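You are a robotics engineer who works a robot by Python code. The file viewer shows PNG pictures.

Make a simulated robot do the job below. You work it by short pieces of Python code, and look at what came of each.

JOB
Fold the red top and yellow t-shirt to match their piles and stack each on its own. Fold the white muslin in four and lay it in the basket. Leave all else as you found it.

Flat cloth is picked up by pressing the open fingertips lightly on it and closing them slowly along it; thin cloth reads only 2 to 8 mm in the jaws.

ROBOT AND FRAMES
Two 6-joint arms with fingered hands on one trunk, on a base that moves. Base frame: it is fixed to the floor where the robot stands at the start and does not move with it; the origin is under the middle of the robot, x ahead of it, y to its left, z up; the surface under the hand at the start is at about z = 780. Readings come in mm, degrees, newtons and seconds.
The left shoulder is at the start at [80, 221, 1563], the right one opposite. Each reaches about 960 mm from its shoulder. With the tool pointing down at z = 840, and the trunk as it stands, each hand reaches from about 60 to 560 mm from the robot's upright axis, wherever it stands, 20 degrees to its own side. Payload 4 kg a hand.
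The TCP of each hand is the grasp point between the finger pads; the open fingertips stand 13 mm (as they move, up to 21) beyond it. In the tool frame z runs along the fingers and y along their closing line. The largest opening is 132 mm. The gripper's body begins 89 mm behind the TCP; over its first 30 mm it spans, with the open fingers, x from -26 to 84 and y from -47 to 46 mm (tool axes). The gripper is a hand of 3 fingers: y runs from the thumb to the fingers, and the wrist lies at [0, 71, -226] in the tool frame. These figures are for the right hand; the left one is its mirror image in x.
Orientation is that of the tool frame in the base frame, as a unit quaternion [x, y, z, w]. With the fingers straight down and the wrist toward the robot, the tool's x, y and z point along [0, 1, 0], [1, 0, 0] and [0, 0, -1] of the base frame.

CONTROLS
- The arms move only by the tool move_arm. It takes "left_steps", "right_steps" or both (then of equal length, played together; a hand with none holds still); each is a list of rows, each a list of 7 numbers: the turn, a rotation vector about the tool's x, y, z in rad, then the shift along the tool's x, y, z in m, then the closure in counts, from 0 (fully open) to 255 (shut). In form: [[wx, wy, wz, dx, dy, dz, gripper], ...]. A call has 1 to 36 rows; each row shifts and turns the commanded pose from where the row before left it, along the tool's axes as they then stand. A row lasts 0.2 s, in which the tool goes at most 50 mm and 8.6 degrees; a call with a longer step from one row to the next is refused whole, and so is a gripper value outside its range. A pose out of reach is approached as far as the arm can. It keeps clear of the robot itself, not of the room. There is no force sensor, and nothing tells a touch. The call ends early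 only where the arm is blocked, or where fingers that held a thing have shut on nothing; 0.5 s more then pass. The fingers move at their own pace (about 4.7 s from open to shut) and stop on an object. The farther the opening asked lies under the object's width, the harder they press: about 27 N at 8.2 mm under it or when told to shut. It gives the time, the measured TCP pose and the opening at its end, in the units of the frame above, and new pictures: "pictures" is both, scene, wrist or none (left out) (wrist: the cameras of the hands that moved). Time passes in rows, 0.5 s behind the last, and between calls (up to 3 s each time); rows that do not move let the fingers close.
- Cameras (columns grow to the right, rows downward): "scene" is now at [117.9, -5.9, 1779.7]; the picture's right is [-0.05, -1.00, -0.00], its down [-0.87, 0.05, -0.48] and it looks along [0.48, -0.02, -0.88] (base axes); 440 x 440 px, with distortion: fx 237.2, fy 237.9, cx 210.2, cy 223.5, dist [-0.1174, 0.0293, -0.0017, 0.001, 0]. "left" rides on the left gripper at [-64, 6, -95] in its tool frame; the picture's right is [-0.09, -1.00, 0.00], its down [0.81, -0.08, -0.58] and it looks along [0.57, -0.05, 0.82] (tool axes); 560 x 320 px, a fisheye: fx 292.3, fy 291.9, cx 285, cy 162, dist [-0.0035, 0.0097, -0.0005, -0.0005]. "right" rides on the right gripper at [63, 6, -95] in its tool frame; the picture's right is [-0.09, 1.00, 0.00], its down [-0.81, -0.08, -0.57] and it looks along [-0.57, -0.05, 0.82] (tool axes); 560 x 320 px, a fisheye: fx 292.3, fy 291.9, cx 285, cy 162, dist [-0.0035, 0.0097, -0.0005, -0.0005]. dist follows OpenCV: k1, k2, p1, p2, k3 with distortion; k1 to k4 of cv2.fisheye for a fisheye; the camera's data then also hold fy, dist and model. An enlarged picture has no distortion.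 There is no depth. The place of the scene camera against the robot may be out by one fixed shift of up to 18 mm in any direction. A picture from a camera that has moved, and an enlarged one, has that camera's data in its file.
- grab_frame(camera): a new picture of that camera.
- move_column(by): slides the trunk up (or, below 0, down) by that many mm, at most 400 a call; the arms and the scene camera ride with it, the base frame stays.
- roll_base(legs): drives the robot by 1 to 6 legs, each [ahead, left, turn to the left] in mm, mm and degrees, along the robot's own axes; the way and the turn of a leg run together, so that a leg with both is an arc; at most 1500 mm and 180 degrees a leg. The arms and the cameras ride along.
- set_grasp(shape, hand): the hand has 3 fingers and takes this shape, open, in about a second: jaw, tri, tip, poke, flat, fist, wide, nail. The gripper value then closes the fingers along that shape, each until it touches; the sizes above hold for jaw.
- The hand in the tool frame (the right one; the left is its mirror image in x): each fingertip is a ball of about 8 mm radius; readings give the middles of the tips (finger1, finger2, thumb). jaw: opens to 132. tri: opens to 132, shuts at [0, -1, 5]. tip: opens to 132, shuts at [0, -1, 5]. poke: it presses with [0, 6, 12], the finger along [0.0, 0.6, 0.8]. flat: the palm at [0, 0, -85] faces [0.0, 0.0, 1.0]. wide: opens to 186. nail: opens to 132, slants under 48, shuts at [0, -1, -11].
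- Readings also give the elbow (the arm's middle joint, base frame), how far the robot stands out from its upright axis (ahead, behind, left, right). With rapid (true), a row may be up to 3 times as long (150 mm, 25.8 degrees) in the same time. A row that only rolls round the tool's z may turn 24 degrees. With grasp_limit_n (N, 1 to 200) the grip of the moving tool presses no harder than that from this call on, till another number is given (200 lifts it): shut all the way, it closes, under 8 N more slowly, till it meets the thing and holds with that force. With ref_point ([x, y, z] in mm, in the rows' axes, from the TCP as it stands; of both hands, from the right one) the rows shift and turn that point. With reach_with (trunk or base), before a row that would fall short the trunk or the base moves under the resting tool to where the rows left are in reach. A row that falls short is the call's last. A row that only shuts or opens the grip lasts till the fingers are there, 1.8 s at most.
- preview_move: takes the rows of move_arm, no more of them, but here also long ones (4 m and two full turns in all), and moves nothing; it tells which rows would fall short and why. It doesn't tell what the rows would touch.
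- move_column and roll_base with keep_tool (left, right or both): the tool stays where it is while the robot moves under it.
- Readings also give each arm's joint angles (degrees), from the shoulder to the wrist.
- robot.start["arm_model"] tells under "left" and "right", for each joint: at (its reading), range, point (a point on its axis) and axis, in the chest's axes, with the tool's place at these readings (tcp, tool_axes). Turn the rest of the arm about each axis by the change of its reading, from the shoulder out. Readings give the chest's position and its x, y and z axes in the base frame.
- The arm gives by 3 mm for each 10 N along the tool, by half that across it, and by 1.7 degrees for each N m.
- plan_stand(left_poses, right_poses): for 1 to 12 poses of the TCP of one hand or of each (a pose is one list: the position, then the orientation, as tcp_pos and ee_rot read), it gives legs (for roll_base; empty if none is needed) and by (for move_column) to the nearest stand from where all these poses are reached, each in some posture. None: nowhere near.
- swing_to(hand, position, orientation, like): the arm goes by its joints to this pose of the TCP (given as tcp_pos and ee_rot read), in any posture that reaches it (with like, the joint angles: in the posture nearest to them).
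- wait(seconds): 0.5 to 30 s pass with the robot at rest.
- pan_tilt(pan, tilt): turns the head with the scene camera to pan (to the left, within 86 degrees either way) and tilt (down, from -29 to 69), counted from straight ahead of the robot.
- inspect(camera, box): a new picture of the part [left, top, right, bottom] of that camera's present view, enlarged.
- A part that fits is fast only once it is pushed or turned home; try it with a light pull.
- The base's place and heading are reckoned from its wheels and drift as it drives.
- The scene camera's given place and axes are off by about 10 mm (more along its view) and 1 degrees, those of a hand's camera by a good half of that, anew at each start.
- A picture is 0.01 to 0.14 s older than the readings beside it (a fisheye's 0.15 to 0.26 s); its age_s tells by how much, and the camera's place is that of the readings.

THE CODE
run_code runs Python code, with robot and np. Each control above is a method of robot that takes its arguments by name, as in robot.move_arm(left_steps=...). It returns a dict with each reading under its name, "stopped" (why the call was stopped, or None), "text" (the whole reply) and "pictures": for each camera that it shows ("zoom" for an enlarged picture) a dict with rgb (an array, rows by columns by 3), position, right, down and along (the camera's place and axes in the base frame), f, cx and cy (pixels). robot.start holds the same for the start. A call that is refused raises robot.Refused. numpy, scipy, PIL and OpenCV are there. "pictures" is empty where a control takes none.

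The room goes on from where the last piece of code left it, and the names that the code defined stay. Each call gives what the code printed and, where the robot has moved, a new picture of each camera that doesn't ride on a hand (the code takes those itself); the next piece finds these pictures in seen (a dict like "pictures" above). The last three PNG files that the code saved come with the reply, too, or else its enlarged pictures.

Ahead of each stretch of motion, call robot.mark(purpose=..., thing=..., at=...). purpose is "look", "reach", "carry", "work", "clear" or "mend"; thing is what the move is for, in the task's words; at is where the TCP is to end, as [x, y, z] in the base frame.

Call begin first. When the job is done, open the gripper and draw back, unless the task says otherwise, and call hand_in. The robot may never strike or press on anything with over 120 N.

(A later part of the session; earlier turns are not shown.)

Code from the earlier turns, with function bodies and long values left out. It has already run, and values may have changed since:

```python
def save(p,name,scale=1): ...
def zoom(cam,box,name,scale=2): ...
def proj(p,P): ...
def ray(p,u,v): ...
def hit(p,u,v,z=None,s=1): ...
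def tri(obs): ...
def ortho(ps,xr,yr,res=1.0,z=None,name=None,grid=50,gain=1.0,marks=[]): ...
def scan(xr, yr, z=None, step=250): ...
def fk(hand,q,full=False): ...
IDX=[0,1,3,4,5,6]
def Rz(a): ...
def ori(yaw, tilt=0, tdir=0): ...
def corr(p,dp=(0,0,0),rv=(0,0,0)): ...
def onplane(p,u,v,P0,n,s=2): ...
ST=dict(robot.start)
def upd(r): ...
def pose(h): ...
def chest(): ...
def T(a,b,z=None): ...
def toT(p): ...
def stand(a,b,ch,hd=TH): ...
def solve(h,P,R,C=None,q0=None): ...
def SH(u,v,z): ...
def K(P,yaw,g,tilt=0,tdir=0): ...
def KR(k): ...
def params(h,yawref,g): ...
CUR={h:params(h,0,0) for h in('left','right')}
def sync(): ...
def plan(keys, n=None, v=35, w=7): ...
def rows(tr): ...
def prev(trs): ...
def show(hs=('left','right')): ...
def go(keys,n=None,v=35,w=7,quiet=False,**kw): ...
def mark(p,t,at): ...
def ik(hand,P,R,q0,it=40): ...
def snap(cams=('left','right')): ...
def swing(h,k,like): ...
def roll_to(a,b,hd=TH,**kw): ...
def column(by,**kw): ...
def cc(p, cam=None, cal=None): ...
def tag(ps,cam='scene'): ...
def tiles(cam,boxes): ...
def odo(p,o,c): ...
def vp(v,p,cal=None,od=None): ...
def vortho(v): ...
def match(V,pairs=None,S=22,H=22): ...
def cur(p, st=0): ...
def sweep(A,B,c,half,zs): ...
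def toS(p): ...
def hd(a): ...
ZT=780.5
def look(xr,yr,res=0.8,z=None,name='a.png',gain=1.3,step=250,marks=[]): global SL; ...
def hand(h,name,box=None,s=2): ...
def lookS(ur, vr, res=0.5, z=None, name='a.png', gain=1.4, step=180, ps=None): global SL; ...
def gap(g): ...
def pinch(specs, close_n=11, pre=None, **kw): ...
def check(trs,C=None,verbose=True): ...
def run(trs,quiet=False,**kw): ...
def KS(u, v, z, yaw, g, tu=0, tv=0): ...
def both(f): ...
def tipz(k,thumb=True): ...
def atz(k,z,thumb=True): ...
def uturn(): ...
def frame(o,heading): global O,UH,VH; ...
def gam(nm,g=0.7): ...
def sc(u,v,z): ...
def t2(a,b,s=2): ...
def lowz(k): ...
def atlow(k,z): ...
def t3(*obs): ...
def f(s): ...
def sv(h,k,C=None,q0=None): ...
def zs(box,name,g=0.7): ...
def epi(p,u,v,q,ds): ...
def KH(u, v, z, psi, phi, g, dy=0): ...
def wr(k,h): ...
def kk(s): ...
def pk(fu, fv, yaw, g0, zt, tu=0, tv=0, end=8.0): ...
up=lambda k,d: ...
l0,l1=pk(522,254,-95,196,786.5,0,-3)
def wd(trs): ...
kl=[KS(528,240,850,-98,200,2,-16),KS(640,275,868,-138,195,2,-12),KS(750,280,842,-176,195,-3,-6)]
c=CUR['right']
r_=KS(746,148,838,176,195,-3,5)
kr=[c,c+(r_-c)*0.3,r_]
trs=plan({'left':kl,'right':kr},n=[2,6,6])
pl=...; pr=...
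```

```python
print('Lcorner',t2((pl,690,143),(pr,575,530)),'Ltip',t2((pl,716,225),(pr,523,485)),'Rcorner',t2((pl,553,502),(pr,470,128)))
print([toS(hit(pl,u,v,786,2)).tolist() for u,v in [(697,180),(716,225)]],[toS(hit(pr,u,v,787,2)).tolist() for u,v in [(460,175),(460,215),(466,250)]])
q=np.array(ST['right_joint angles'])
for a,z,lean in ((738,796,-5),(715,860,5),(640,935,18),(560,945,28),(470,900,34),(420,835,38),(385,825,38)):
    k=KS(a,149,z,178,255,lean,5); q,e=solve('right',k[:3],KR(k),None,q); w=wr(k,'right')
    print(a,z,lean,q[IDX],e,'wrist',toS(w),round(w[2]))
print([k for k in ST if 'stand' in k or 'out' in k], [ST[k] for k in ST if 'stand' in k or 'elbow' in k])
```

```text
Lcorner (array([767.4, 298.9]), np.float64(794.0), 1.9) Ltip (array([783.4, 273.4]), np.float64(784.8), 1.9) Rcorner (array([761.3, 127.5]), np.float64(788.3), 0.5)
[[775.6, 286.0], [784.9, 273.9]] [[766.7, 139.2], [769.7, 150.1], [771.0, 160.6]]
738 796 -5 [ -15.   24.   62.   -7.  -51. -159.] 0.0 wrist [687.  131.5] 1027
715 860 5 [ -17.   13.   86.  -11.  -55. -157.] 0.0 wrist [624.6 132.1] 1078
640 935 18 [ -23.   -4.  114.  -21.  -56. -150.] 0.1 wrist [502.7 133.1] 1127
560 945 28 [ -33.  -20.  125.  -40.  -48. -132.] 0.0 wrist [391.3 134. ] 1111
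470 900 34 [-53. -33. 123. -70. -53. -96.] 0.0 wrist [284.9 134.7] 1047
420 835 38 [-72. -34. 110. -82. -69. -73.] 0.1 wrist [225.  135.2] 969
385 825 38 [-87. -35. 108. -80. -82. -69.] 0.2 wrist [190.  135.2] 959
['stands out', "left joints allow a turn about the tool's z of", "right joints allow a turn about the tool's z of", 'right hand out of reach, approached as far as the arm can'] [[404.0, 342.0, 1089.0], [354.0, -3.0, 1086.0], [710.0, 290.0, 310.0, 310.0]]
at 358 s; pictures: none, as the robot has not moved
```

```python
l0,l1=pk(729,280,-178,197,779.8,-6,-5); r0,r1=pk(722,149,178,197,779.8,-6,5)
for k in (l0,r0): print(toS(k),tipz(k),tipz(k,False), toS(k[:3]+KR(k)@np.array([0,-(gap(k[6])/2+8),4.2])))
trs=plan({'left':[up(l0,22),l0,l1,l1],'right':[up(r0,22),r0,r1,r1]},n=[2,3,9,2]); print(check(trs),wd(trs))
mark('reach','yellow t-shirt',l1)
run(trs)
pl=hand('left','a.png'); gam('a.png',0.75); pr=hand('right','b.png'); gam('b.png',0.85)
```

```text
[752.  280.8] 779.8 782.9492872778922 [774.4 281.1]
[745.  148.2] 779.8 782.9492872778922 [767.4 147.9]
left 16 rows; min [ -16.   24.   55.   -9.  -57. -159.] max [ -15.   28.   69.   -7.  -49. -156.] maxstep 4.0 bad []
right 16 rows; min [ -15.   23.   58.   -9.  -57. -160.] max [ -14.   26.   70.   -6.  -50. -157.] maxstep 3.0 bad []
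True [166. 167. 168. 168. 168. 168. 168. 168. 168. 167. 167. 167. 167. 167. 167. 167. 167.]
left pos [768.6, 182.3, 795.5] cmd [ 767.   183.   793.  -185.4   -6.6   -4.2  255. ] w 9.9 tips [[-12.0, 7.6, 3.1], [12.2, 6.3, 2.0], [0.0, -5.0, -0.9]] q [-15.6, 23.6, 0.0, 61.9, -7.9, -51.6, -157.5]
right pos [744.3, 53.3, 794.5] cmd [743.1  53.5 793.  170.6  -5.3   5.7 255. ] w 10.6 tips [[12.6, 7.2, 1.9], [-11.7, 6.7, 2.7], [-0.2, -6.2, -1.3]] q [-15.1, 22.1, 0.0, 64.2, -7.4, -52.3, -158.4]
base [125.5, 200.3, -7.4] chest [134.4, 203.1, 1420.2] t 362.3
at 362 s; pictures: scene, a.png, b.png
```

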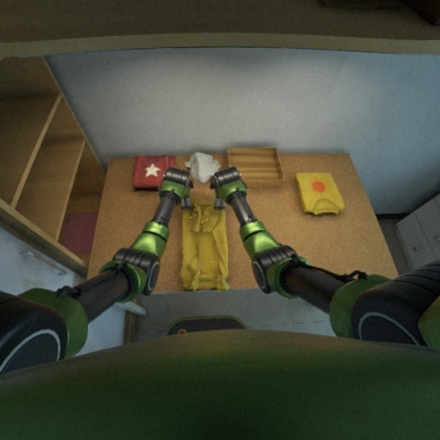

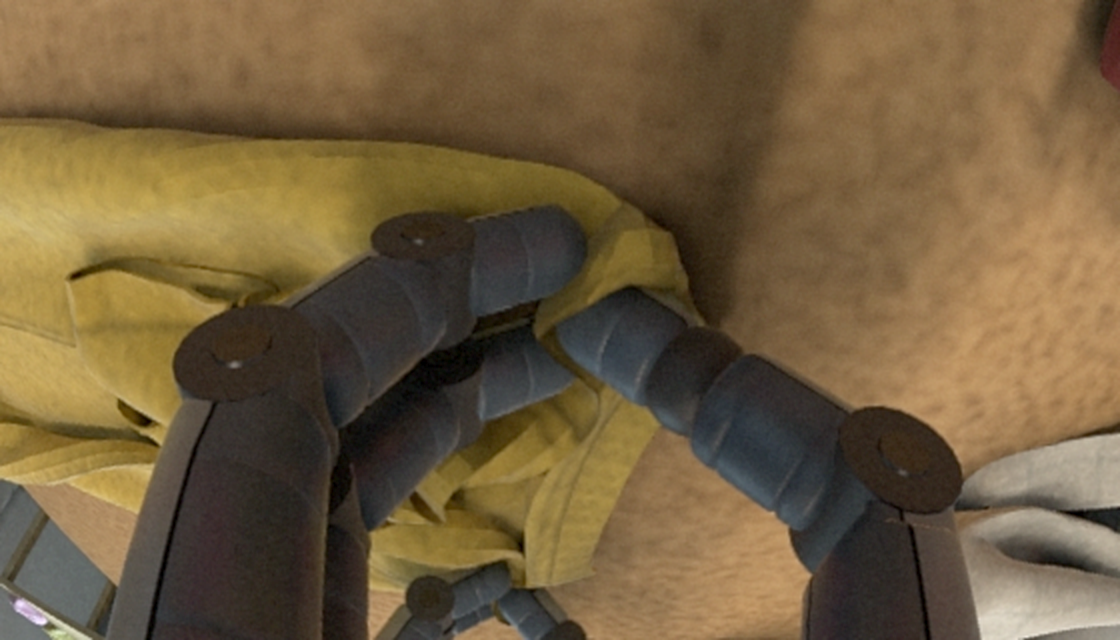

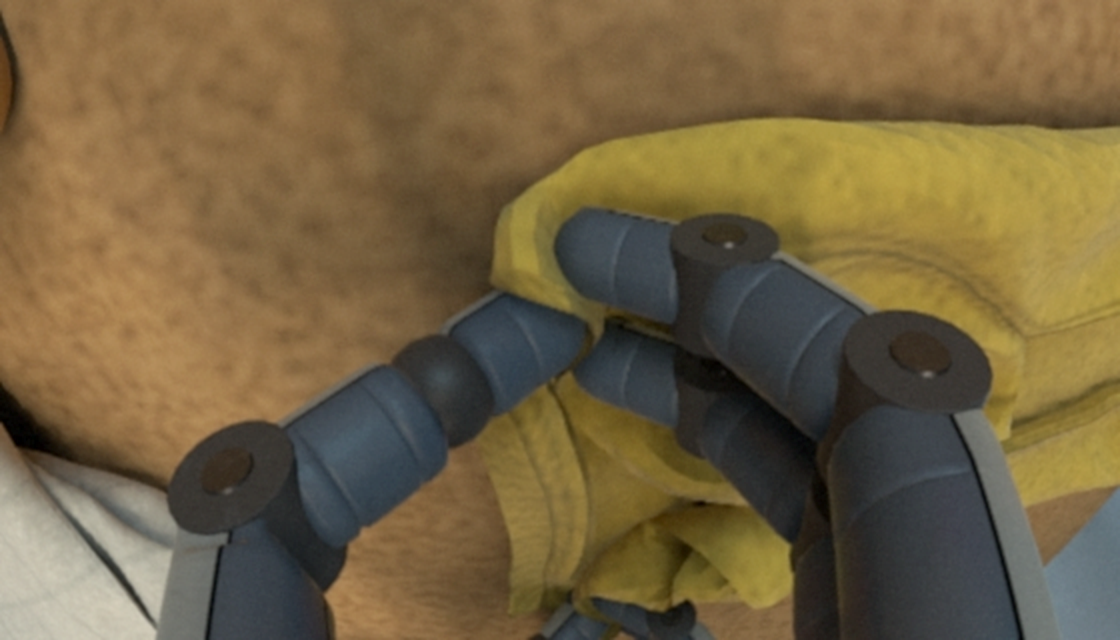

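```python
P=[(716,858,3),(642,922,15),(562,935,24),(472,895,31),(424,842,34),(414,826,34)]
def kk(s):
    b={1:280,-1:148}[s]
    return [KS(a+s*3.5*(a-575)/160,b,z,-s*177,255,l,-s*5) for a,z,l in P]
trs=plan(both(kk),n=[4,4,3,4,4,2]); print(check(trs),wd(trs))
mark('work','yellow t-shirt',kk(1)[-1])
run(trs)
pl=hand('left','a.png'); gam('a.png',0.8); pr=hand('right','b.png'); gam('b.png',0.8)
lookS((300,700),(20,420),res=0.45,name='c.png',z=ZT+20)
```

```text
left 21 rows; min [ -73.  -33.   60.  -77.  -70. -157.] max [-16.  25. 125.  -8. -51. -75.] maxstep 9.0 bad []
right 21 rows; min [ -69.  -34.   62.  -78.  -66. -159.] max [-15.  23. 126.  -7. -49. -76.] maxstep 10.0 bad []
True [167. 166. 165. 164. 164. 163. 163. 163. 162. 161. 161. 160. 160. 159. 159. 159. 159. 158. 158. 158. 158. 158.]
left pos [442.6, 225.7, 825.9] cmd [ 443.1  224.8  826.  -184.4   33.1   -9.3  255. ] w 7.4 tips [[-12.0, 7.6, 3.1], [12.3, 5.2, 3.2], [-0.1, -4.4, 0.3]] q [-74.3, -33.4, 0.0, 110.5, -77.4, -70.7, -74.9]
right pos [431.9, 92.5, 824.5] cmd [433.1  93.  826.  169.6  34.4   0.6 255. ] w 10.1 tips [[12.0, 6.4, 3.5], [-11.7, 6.7, 2.7], [-0.1, -5.8, -1.0]] q [-70.6, -34.2, 0.0, 110.6, -78.2, -66.9, -75.0]
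base [125.5, 200.3, -7.4] chest [131.6, 203.6, 1420.2] t 367.0
at 371 s; pictures: scene, a.png, b.png, c.png
```

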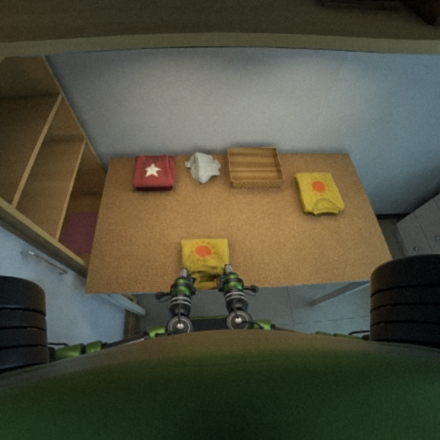

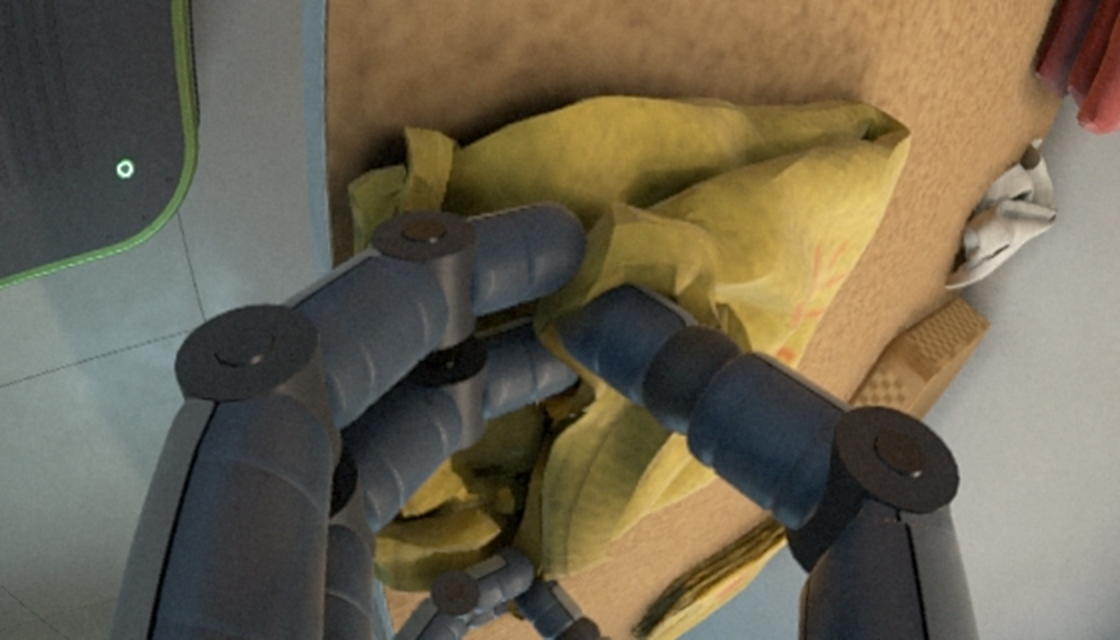

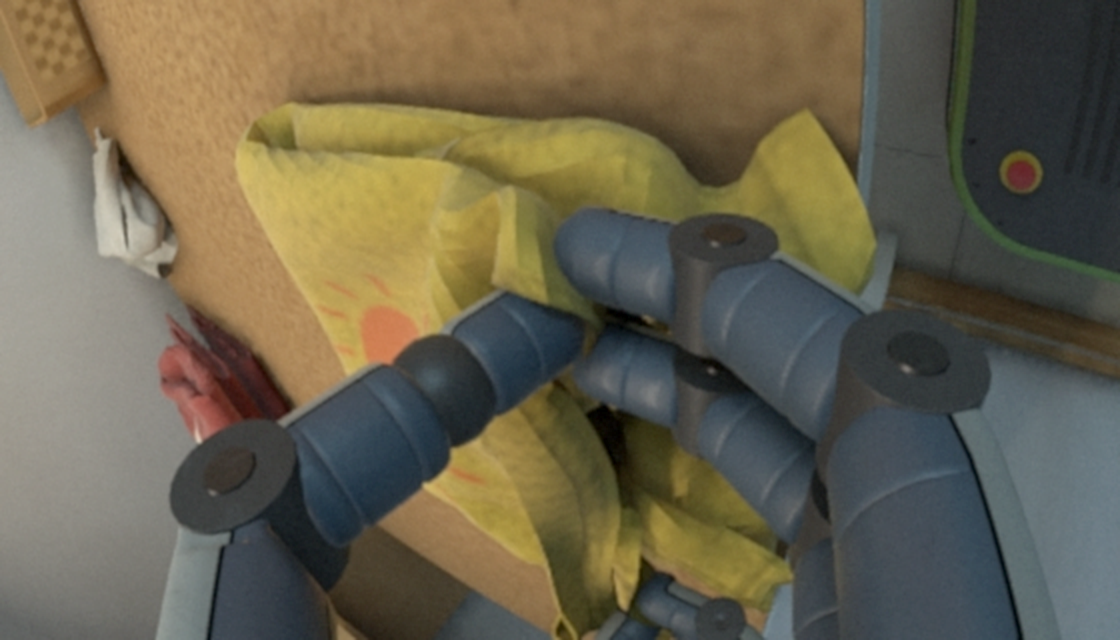

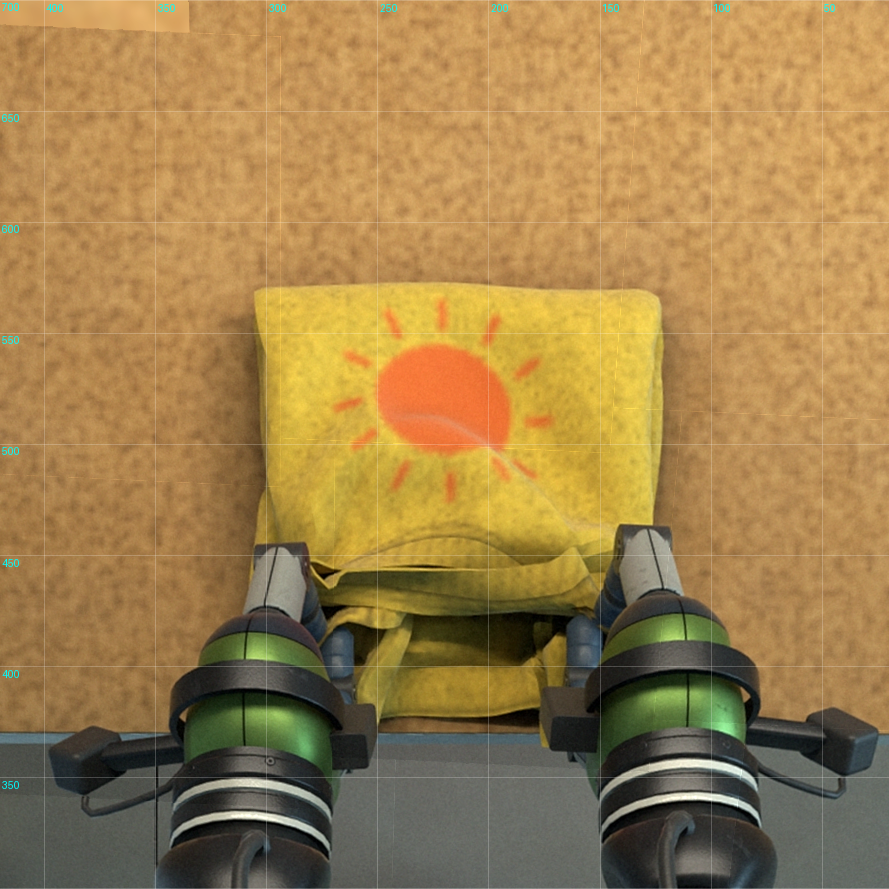

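```python
P=[(398,821,33,255),(403,827,28,212),(377,825,12,210),(348,818,4,205),(352,846,5,185),(385,856,8,170)]
def kk(s):
    b={1:281,-1:148}[s]
    return [KS(a-s*3.5,b,z,-s*177,g,l,-s*5) for a,z,l,g in P]
trs=plan(both(kk),n=[2,4,3,3,2,2]); ok=check(trs); print(ok,wd(trs))
if ok:
    mark('work','yellow t-shirt',kk(1)[3])
    run(trs)
    pl=hand('left','a.png'); gam('a.png',0.8); pr=hand('right','b.png'); gam('b.png',0.8)
    lookS((300,700),(20,420),res=0.45,name='c.png',z=ZT+20)
```

```text
left 16 rows; min [ -78.  -34.  110.  -77.  -74. -112.] max [-55. -32. 127. -40. -65. -74.] maxstep 9.0 bad []
right 16 rows; min [ -74.  -35.  111.  -78.  -70. -116.] max [-51. -33. 127. -38. -61. -74.] maxstep 9.0 bad []
True [158. 159. 160. 160. 160. 160. 161. 162. 163. 164. 164. 165. 165. 165. 165. 164. 164.]
left pos [413.1, 230.3, 855.5] cmd [ 414.5  229.5  856.  -184.4    7.3   -6.   170. ] w 42.8 tips [[-11.7, 30.4, 5.3], [12.2, 29.7, 5.8], [-0.6, -30.7, 4.1]] q [-56.5, -33.1, 0.0, 126.6, -41.1, -66.9, -111.3]
right pos [402.5, 96.4, 853.9] cmd [404.3  96.7 856.  169.6   8.6   3.9 170. ] w 43.1 tips [[11.5, 30.3, 5.8], [-11.7, 30.7, 5.5], [0.2, -31.3, 3.7]] q [-52.9, -33.4, 0.0, 126.5, -39.5, -64.2, -114.3]
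base [125.5, 200.3, -7.4] chest [131.3, 203.6, 1420.2] t 375.0
at 375 s; pictures: scene, a.png, b.png, c.png
```

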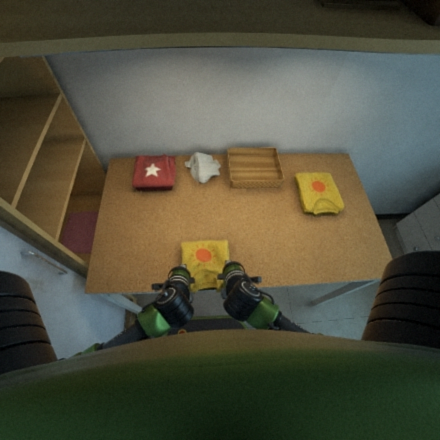

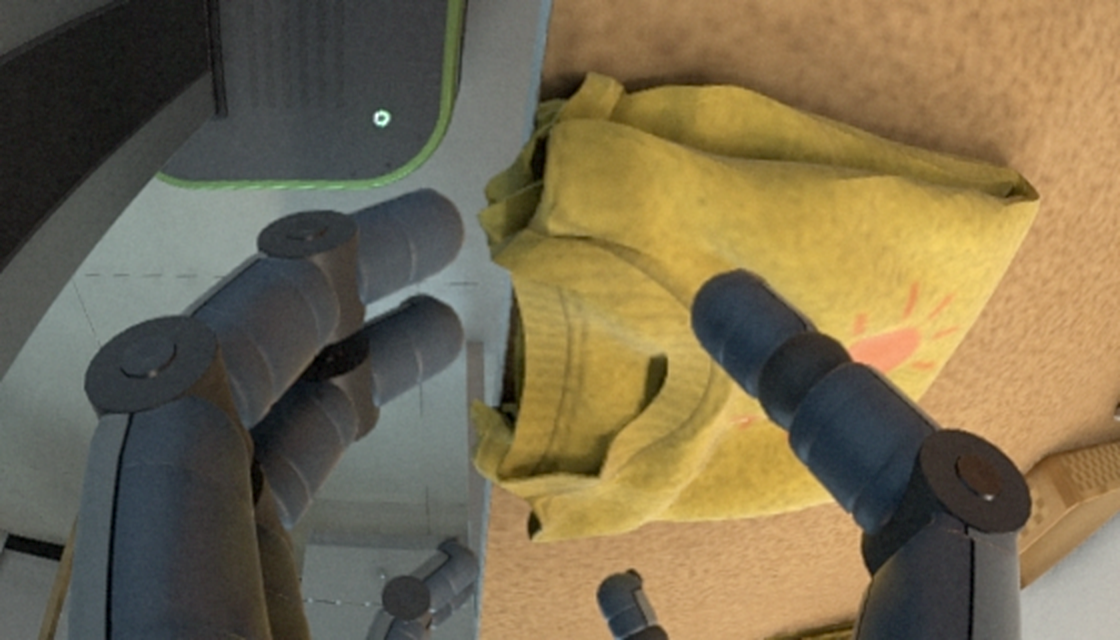

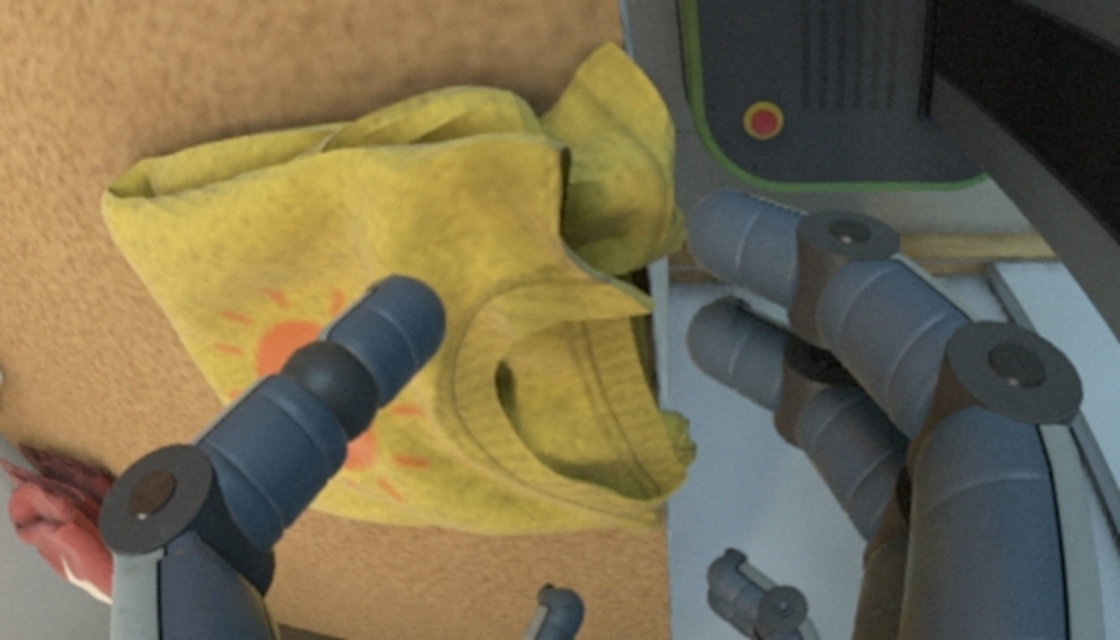

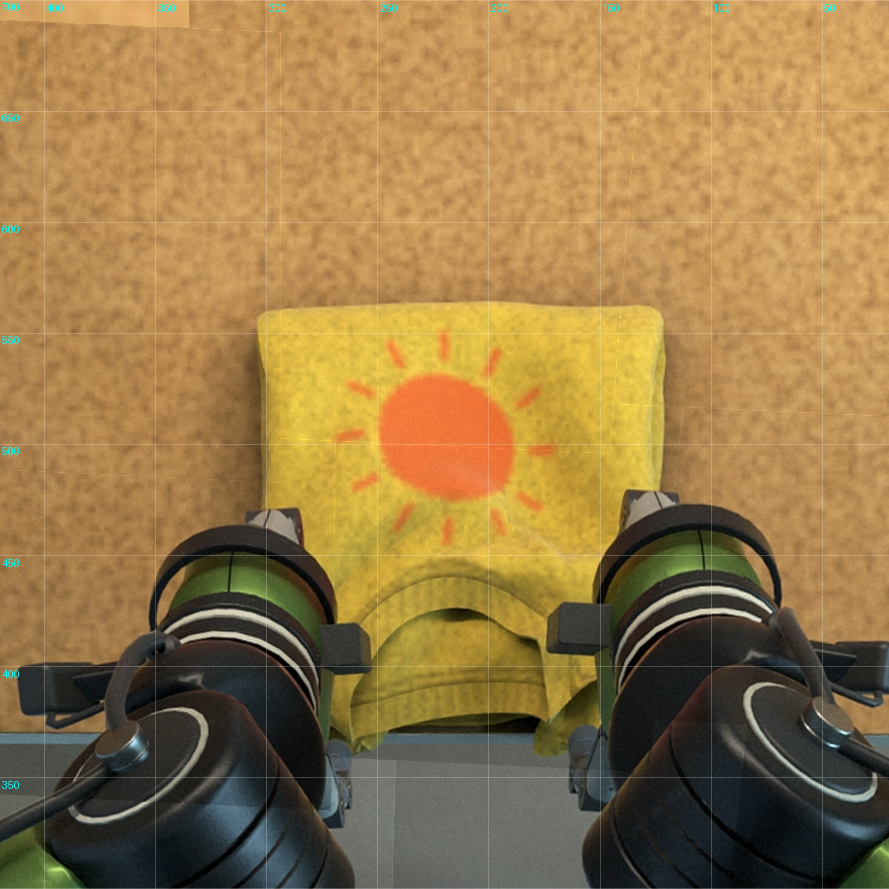

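```python
print('R shoulder corner',t2((pr,564,148),(pl,535,540)))
print('R collar tip',t2((pr,650,303),(pl,497,480)))
print('L collar tip',t2((pl,493,257),(pr,686,478)))
print('L shoulder corner',t2((pl,550,128),(pr,660,522)))
print('fold corners',t2((pl,1039,200),(pr,325,513)),t2((pr,103,195),(pl,835,500)))
print('R acc',[[toS(hit(pr,u,v,z,2)).tolist() for z in (790,805)] for u,v in [(610,42),(668,110),(675,195),(680,245),(620,277)]])
print('L acc',[[toS(hit(pl,u,v,z,2)).tolist() for z in (790,805)] for u,v in [(588,73),(540,105),(485,188),(478,215)]])
print('table edge',toS(hit(pl,545,50,781,2)),toS(hit(pr,620,15,781,2)))
hand('left','a.png',box=[220,20,370,170]); gam('a.png',0.7); hand('right','b.png',box=[220,10,370,170]); gam('b.png',0.8)
```

```text
R shoulder corner (array([389.7, 130.2]), np.float64(821.0), 1.1)
R collar tip (array([373.4, 173.5]), np.float64(819.2), 1.0)
L collar tip (array([366.1, 263.3]), np.float64(810.8), 0.6)
L shoulder corner (array([376.7, 299.5]), np.float64(808.9), 1.0)
fold corners (array([545.2, 308.1]), np.float64(812.3), 2.2) (array([551.5, 122.6]), np.float64(808.9), 1.3)
R acc [[[379.2, 115.9], [377.9, 112.4]], [[367.1, 135.0], [367.0, 129.4]], [[367.0, 159.8], [366.9, 151.5]], [[366.4, 176.3], [366.4, 166.3]], [[385.0, 186.6], [383.0, 175.6]]]
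L acc [[[386.1, 308.9], [383.0, 313.0]], [[375.1, 298.7], [373.0, 303.9]], [[362.9, 272.7], [362.1, 280.6]], [[361.5, 263.8], [360.9, 272.6]]]
table edge [375.4 311.6] [376.6 111.1]
at 375 s; pictures: a.png, b.png
```

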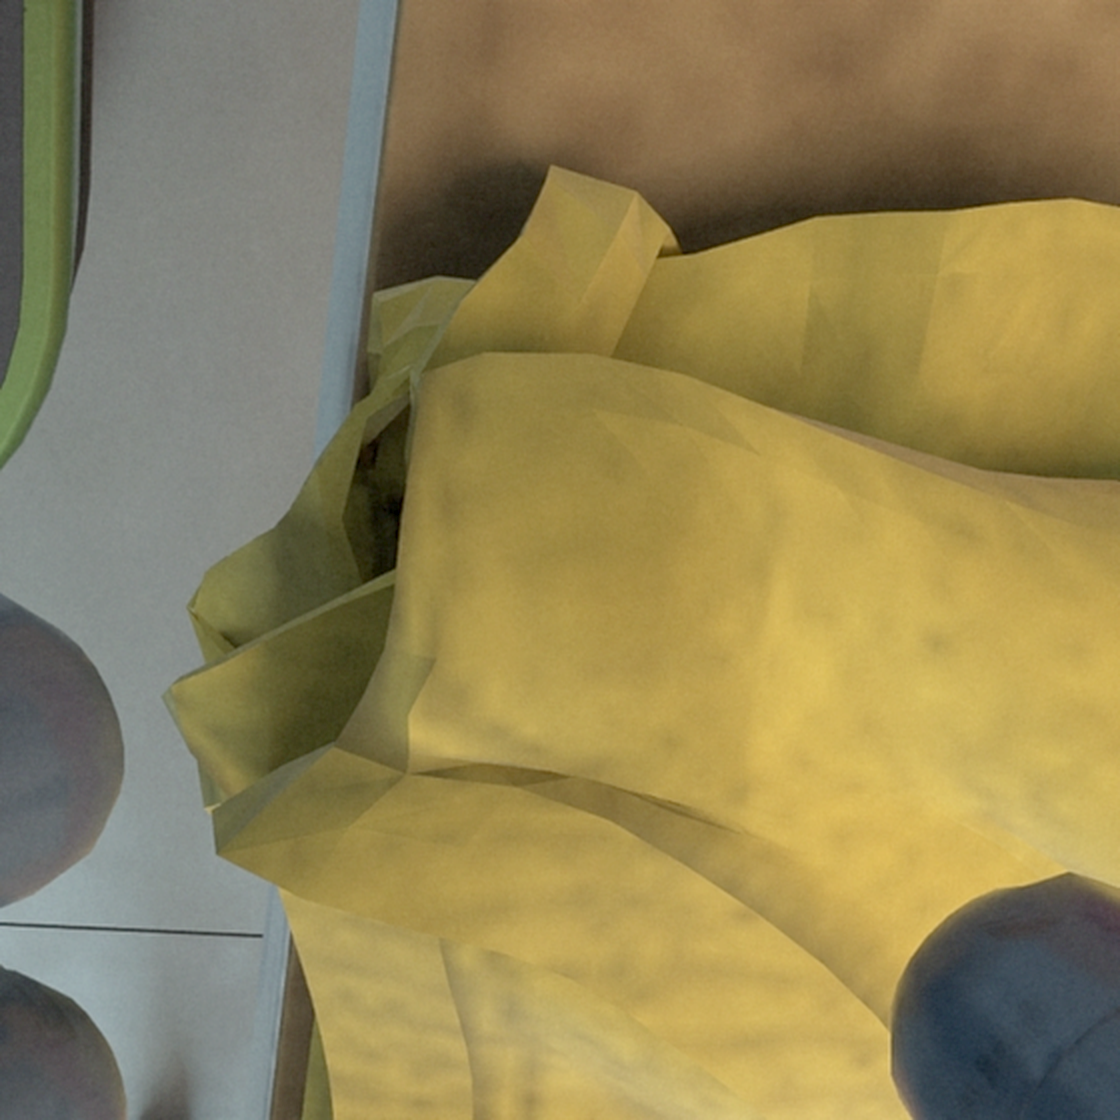

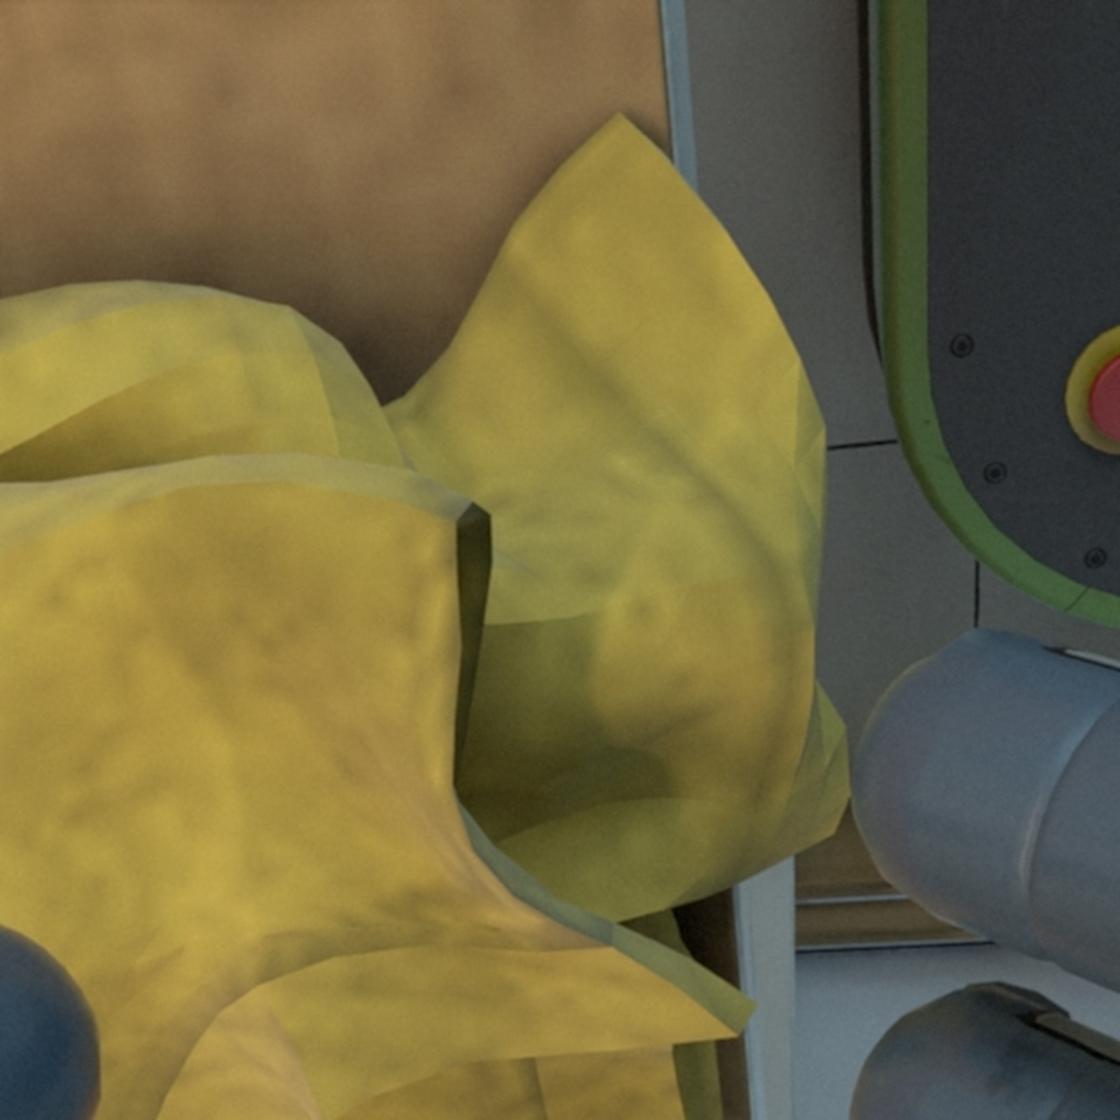

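```python
def tipP(k,thumb,y=None):
    y=(gap(k[6])/2+8) if y is None else y
    return k[:3]+KR(k)@(np.array([0,-y,4.2]) if thumb else np.array([0,y,5.]))
def byThumb(u,v,zb,yaw,g,tu,tv,y=None):
    k=KS(u,v,800,yaw,g,tu,tv); k[:3]+=SH(u,v,zb+8)-tipP(k,True,y); return k
def kk(s):
    a={1:417,-1:422}[s]; b={1:280,-1:147}[s]; g={1:168,-1:160}[s]
    k0=byThumb(a,b,790.5,-s*178,g,6,-s*4); km=byThumb(a,b,790,-s*178,208,9,-s*4); k1=byThumb(a,b,789.5,-s*178,255,19,-s*4,y=10)
    return [up(k0,36),k0,km,k1,k1]
for s in (1,-1):
    for k in kk(s)[1:4]: print(toS(k),round(k[2]),'fingers',toS(tipP(k,False)),round(tipz(k,False),1))
trs=plan(both(kk),n=[2,4,6,6,3]); ok=check(trs); print(ok,wd(trs)); print(np.round([tipz(k,False) for k in trs['right']],1))
```

```text
[386.2 279.1] 800 fingers [356.4 277.6] 782.6
[396.4 279.5] 799 fingers [377.3 278.3] 782.1
[406.2 279.8] 798 fingers [400.2 279.1] 782.0
[389.2 148. ] 799 fingers [357.3 149.6] 782.2
[401.4 147.5] 799 fingers [382.3 148.7] 782.1
[411.2 147.2] 798 fingers [405.2 147.9] 782.0
left 21 rows; min [ -60.  -32.  112.  -59.  -66. -115.] max [-53. -30. 126. -38. -58. -94.] maxstep 4.0 bad []
right 21 rows; min [ -56.  -33.  112.  -58.  -63. -118.] max [-49. -31. 127. -37. -54. -95.] maxstep 4.0 bad []
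True [164. 160. 157. 157. 157. 157. 157. 157. 157. 157. 158. 158. 158. 158. 158. 157. 157. 157. 157. 157. 157. 157.]
[837.9 829.2 818.2 807.1 795.4 786.1 782.2 782.1 782.  782.  782.1 782.1 782.1 782.  781.8 781.7 781.8 781.9 782.  782.  782.  782. ]
at 375 s; pictures: none, as the robot has not moved
```

```python
mark('reach','yellow t-shirt',kk(1)[-1])
run(trs)
pl=hand('left','a.png'); gam('a.png',0.8); pr=hand('right','b.png'); gam('b.png',0.8)
```

```text
left pos [437.5, 225.0, 798.9] cmd [ 438.8  225.2  798.2 -185.4   18.3   -6.4  255. ] w 14.6 tips [[-11.4, 9.4, 3.0], [11.6, 10.2, 2.7], [0.7, -7.9, -0.8]] q [-61.2, -31.5, 0.0, 112.4, -59.3, -59.3, -92.6]
right pos [424.6, 93.4, 797.2] cmd [426.7  93.  798.2 170.6  19.4   1.5 255. ] w 13.3 tips [[12.4, 9.3, 3.4], [-11.8, 9.7, 2.9], [0.0, -8.9, 1.4]] q [-58.4, -32.3, 0.0, 112.4, -59.4, -56.6, -93.6]
base [125.5, 200.3, -7.4] chest [130.7, 203.7, 1420.2] t 379.3
at 381 s; pictures: scene, a.png, b.png
```

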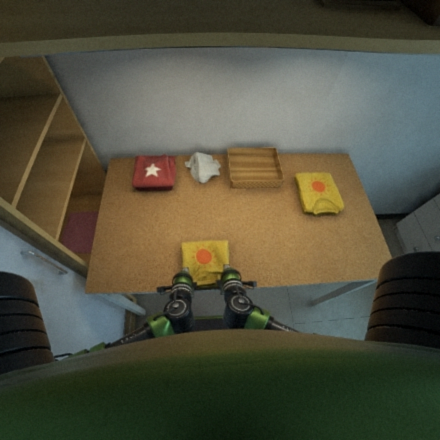

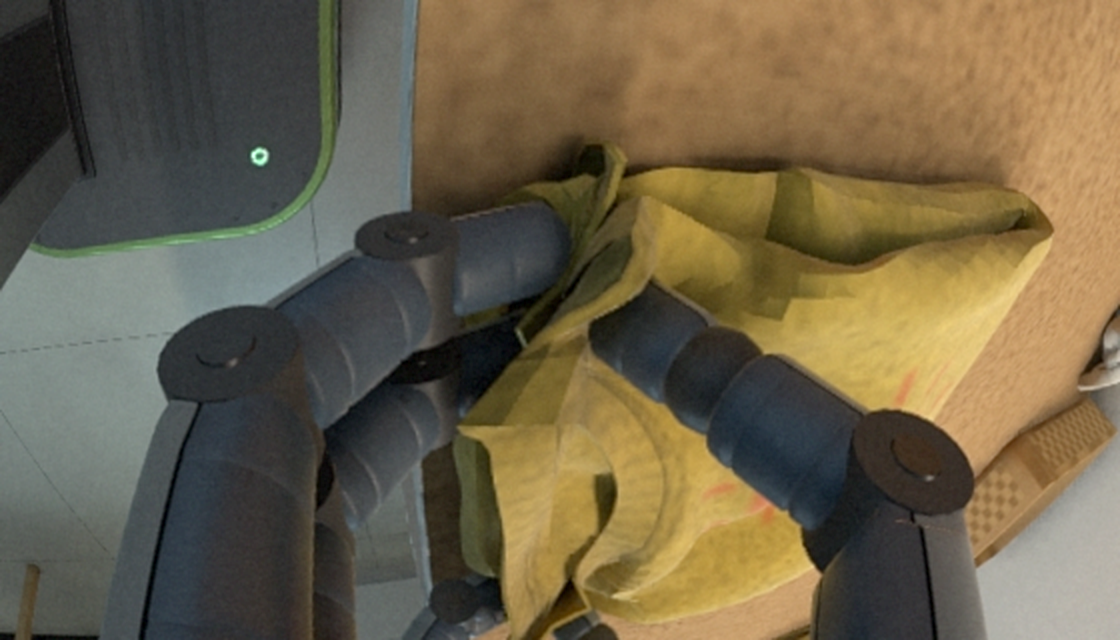

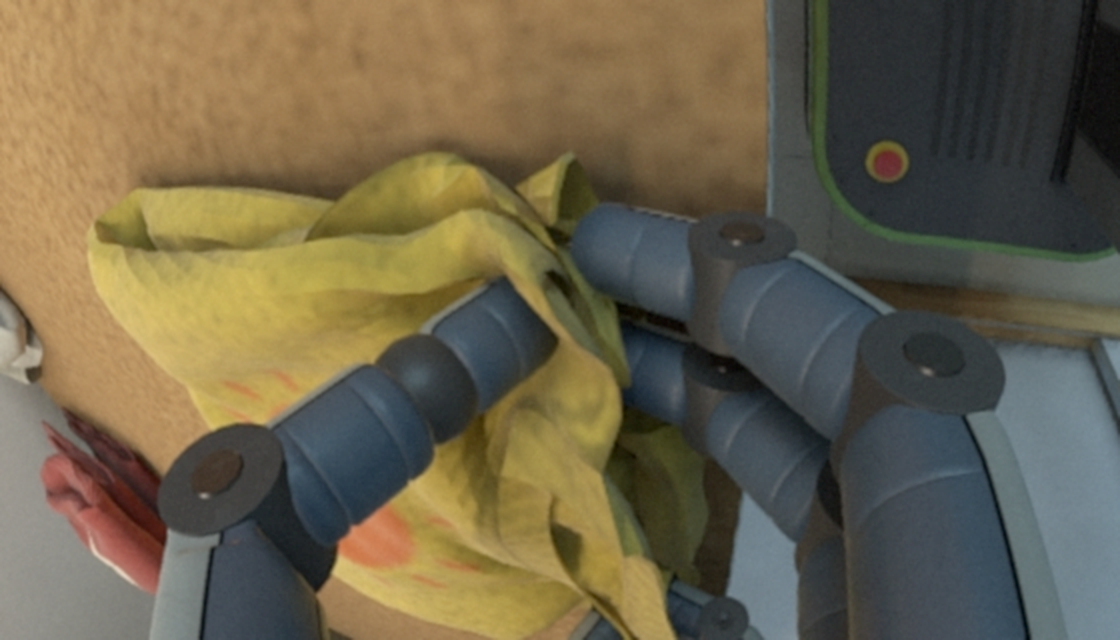

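```python
def kk(s):
    b={1:280,-1:147}[s]; d={1:-2.5,-1:2.5}[s]
    return [KS(418+d,b,830,-s*178,255,17,-s*4),KS(462+d,b,895,-s*178,255,12,-s*4)]
trs=plan(both(kk),n=[3,4]); ok=check(trs); print(ok,wd(trs))
mark('carry','yellow t-shirt',SH(700,-243,835))
run(trs)
pl=hand('left','a.png'); gam('a.png',0.8); pr=hand('right','b.png'); gam('b.png',0.8)
lookS((600,950),(-450,-170),res=0.4,name='c.png',z=816)
```

```text
left 7 rows; min [ -60.  -31.  112.  -59.  -63. -129.] max [-42. -25. 127. -35. -58. -94.] maxstep 8.0 bad []
right 7 rows; min [ -56.  -32.  112.  -59.  -61. -133.] max [-39. -25. 127. -32. -55. -95.] maxstep 8.0 bad []
True [157. 157. 157. 158. 158. 158. 158. 158.]
left pos [491.1, 218.6, 895.4] cmd [ 491.7  218.5  895.  -185.4   11.4   -5.5  255. ] w 13.9 tips [[-11.4, 9.4, 3.0], [11.6, 10.2, 2.7], [0.1, -9.0, 0.4]] q [-43.0, -25.4, 0.0, 127.7, -35.8, -63.4, -128.3]
right pos [477.8, 85.9, 893.1] cmd [479.6  86.  895.  170.6  12.4   2.4 255. ] w 13.1 tips [[12.4, 9.3, 3.4], [-11.8, 9.7, 2.9], [0.0, -8.9, 1.4]] q [-40.2, -26.1, 0.0, 127.7, -34.0, -61.1, -130.6]
base [125.5, 200.3, -7.4] chest [131.9, 203.5, 1420.2] t 382.9
at 383 s; pictures: scene, a.png, b.png, c.png
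```

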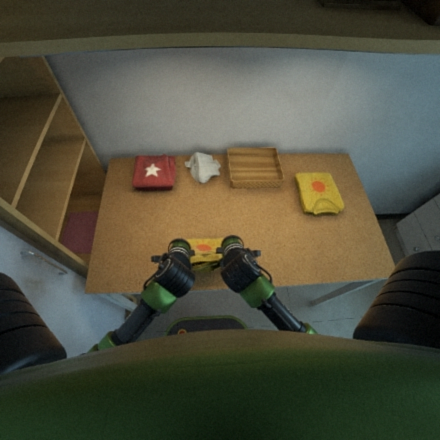

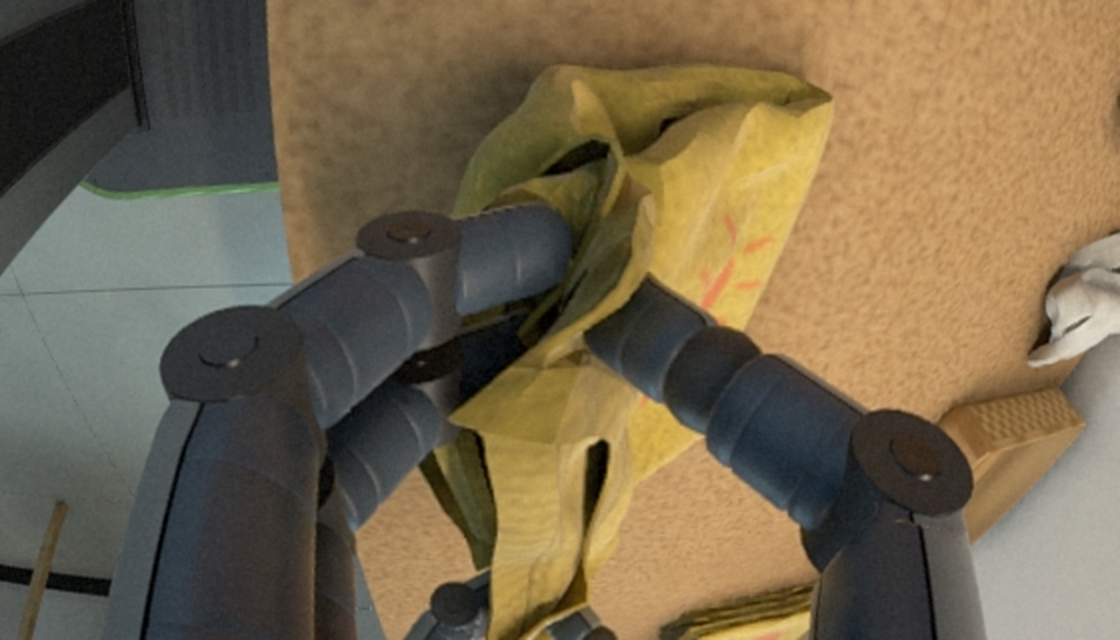

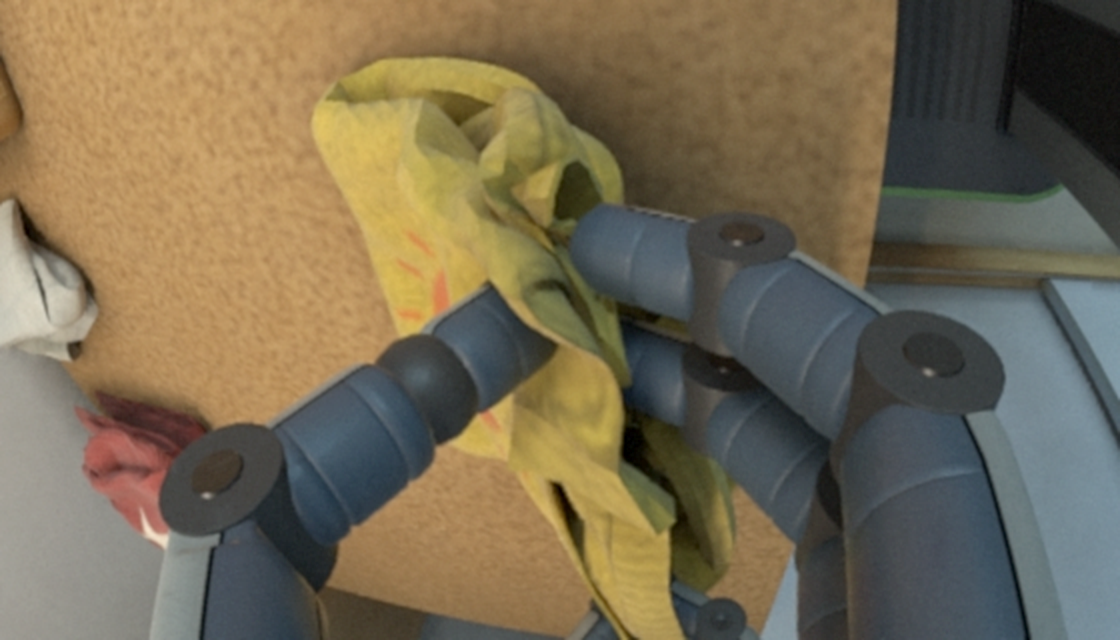

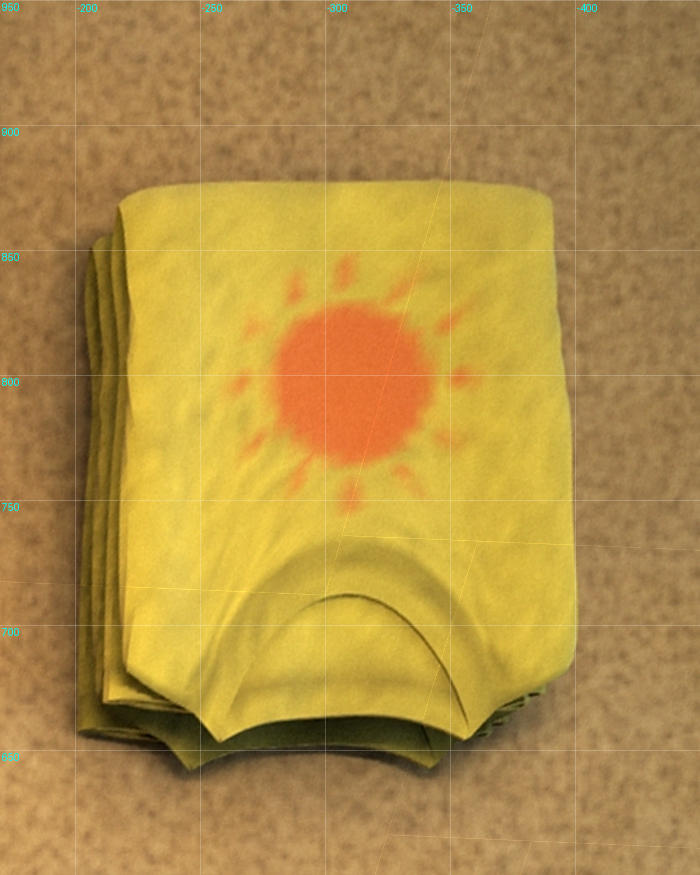

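```python
def kk(s):
    b={1:280,-1:147}[s]; d={1:-1,-1:1}[s]
    return [KS(530+d,b,975,-s*178,255,12,-s*4),KS(590,b,1025,-s*178,255,16,-s*4)]
trs=plan(both(kk),n=[4,4]); ok=check(trs); print(ok,wd(trs))
run(trs,quiet=True)
roll_to(130,-308); show()
pl=hand('left','a.png'); gam('a.png',0.8); pr=hand('right','b.png'); gam('b.png',0.8)
print([toS(CUR[h]) for h in CUR])
lookS((500,1000),(-560,-100),res=0.5,name='c.png',z=816)
```

```text
left 8 rows; min [ -42.  -25.  127.  -35.  -76. -153.] max [ -28.   -2.  131.  -22.  -63. -129.] maxstep 5.0 bad []
right 8 rows; min [ -39.  -25.  127.  -33.  -75. -155.] max [ -26.   -3.  132.  -20.  -61. -132.] maxstep 5.0 bad []
True [158. 158. 158. 158. 158. 158. 158. 158. 158.]
roll None [90.9, -308.1, -8.1] [ 129.8 -293.8]
left pos [580.4, -317.4, 1024.9] cmd [ 580.4 -317.4 1024.9 -186.1   15.3   -6.4  255. ] w 13.5 tips [[-11.4, 9.4, 3.0], [11.6, 10.2, 2.7], [0.1, -9.0, 0.4]] q [-28.1, -3.3, 0.0, 131.0, -22.2, -75.7, -153.2]
right pos [560.9, -449.1, 1023.3] cmd [ 560.9 -449.1 1023.3  170.    16.6    1.6  255. ] w 13.1 tips [[12.4, 9.3, 3.4], [-11.8, 9.7, 2.9], [0.0, -8.9, 1.4]] q [-26.7, -4.3, 0.0, 131.6, -21.3, -74.6, -154.4]
base [90.9, -308.1, -8.1] chest [93.2, -310.1, 1420.2] t 389.2
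[array([ 616.4, -240. ]), array([ 614.1, -373.1])]
at 391 s; pictures: scene, a.png, b.png, c.png
```

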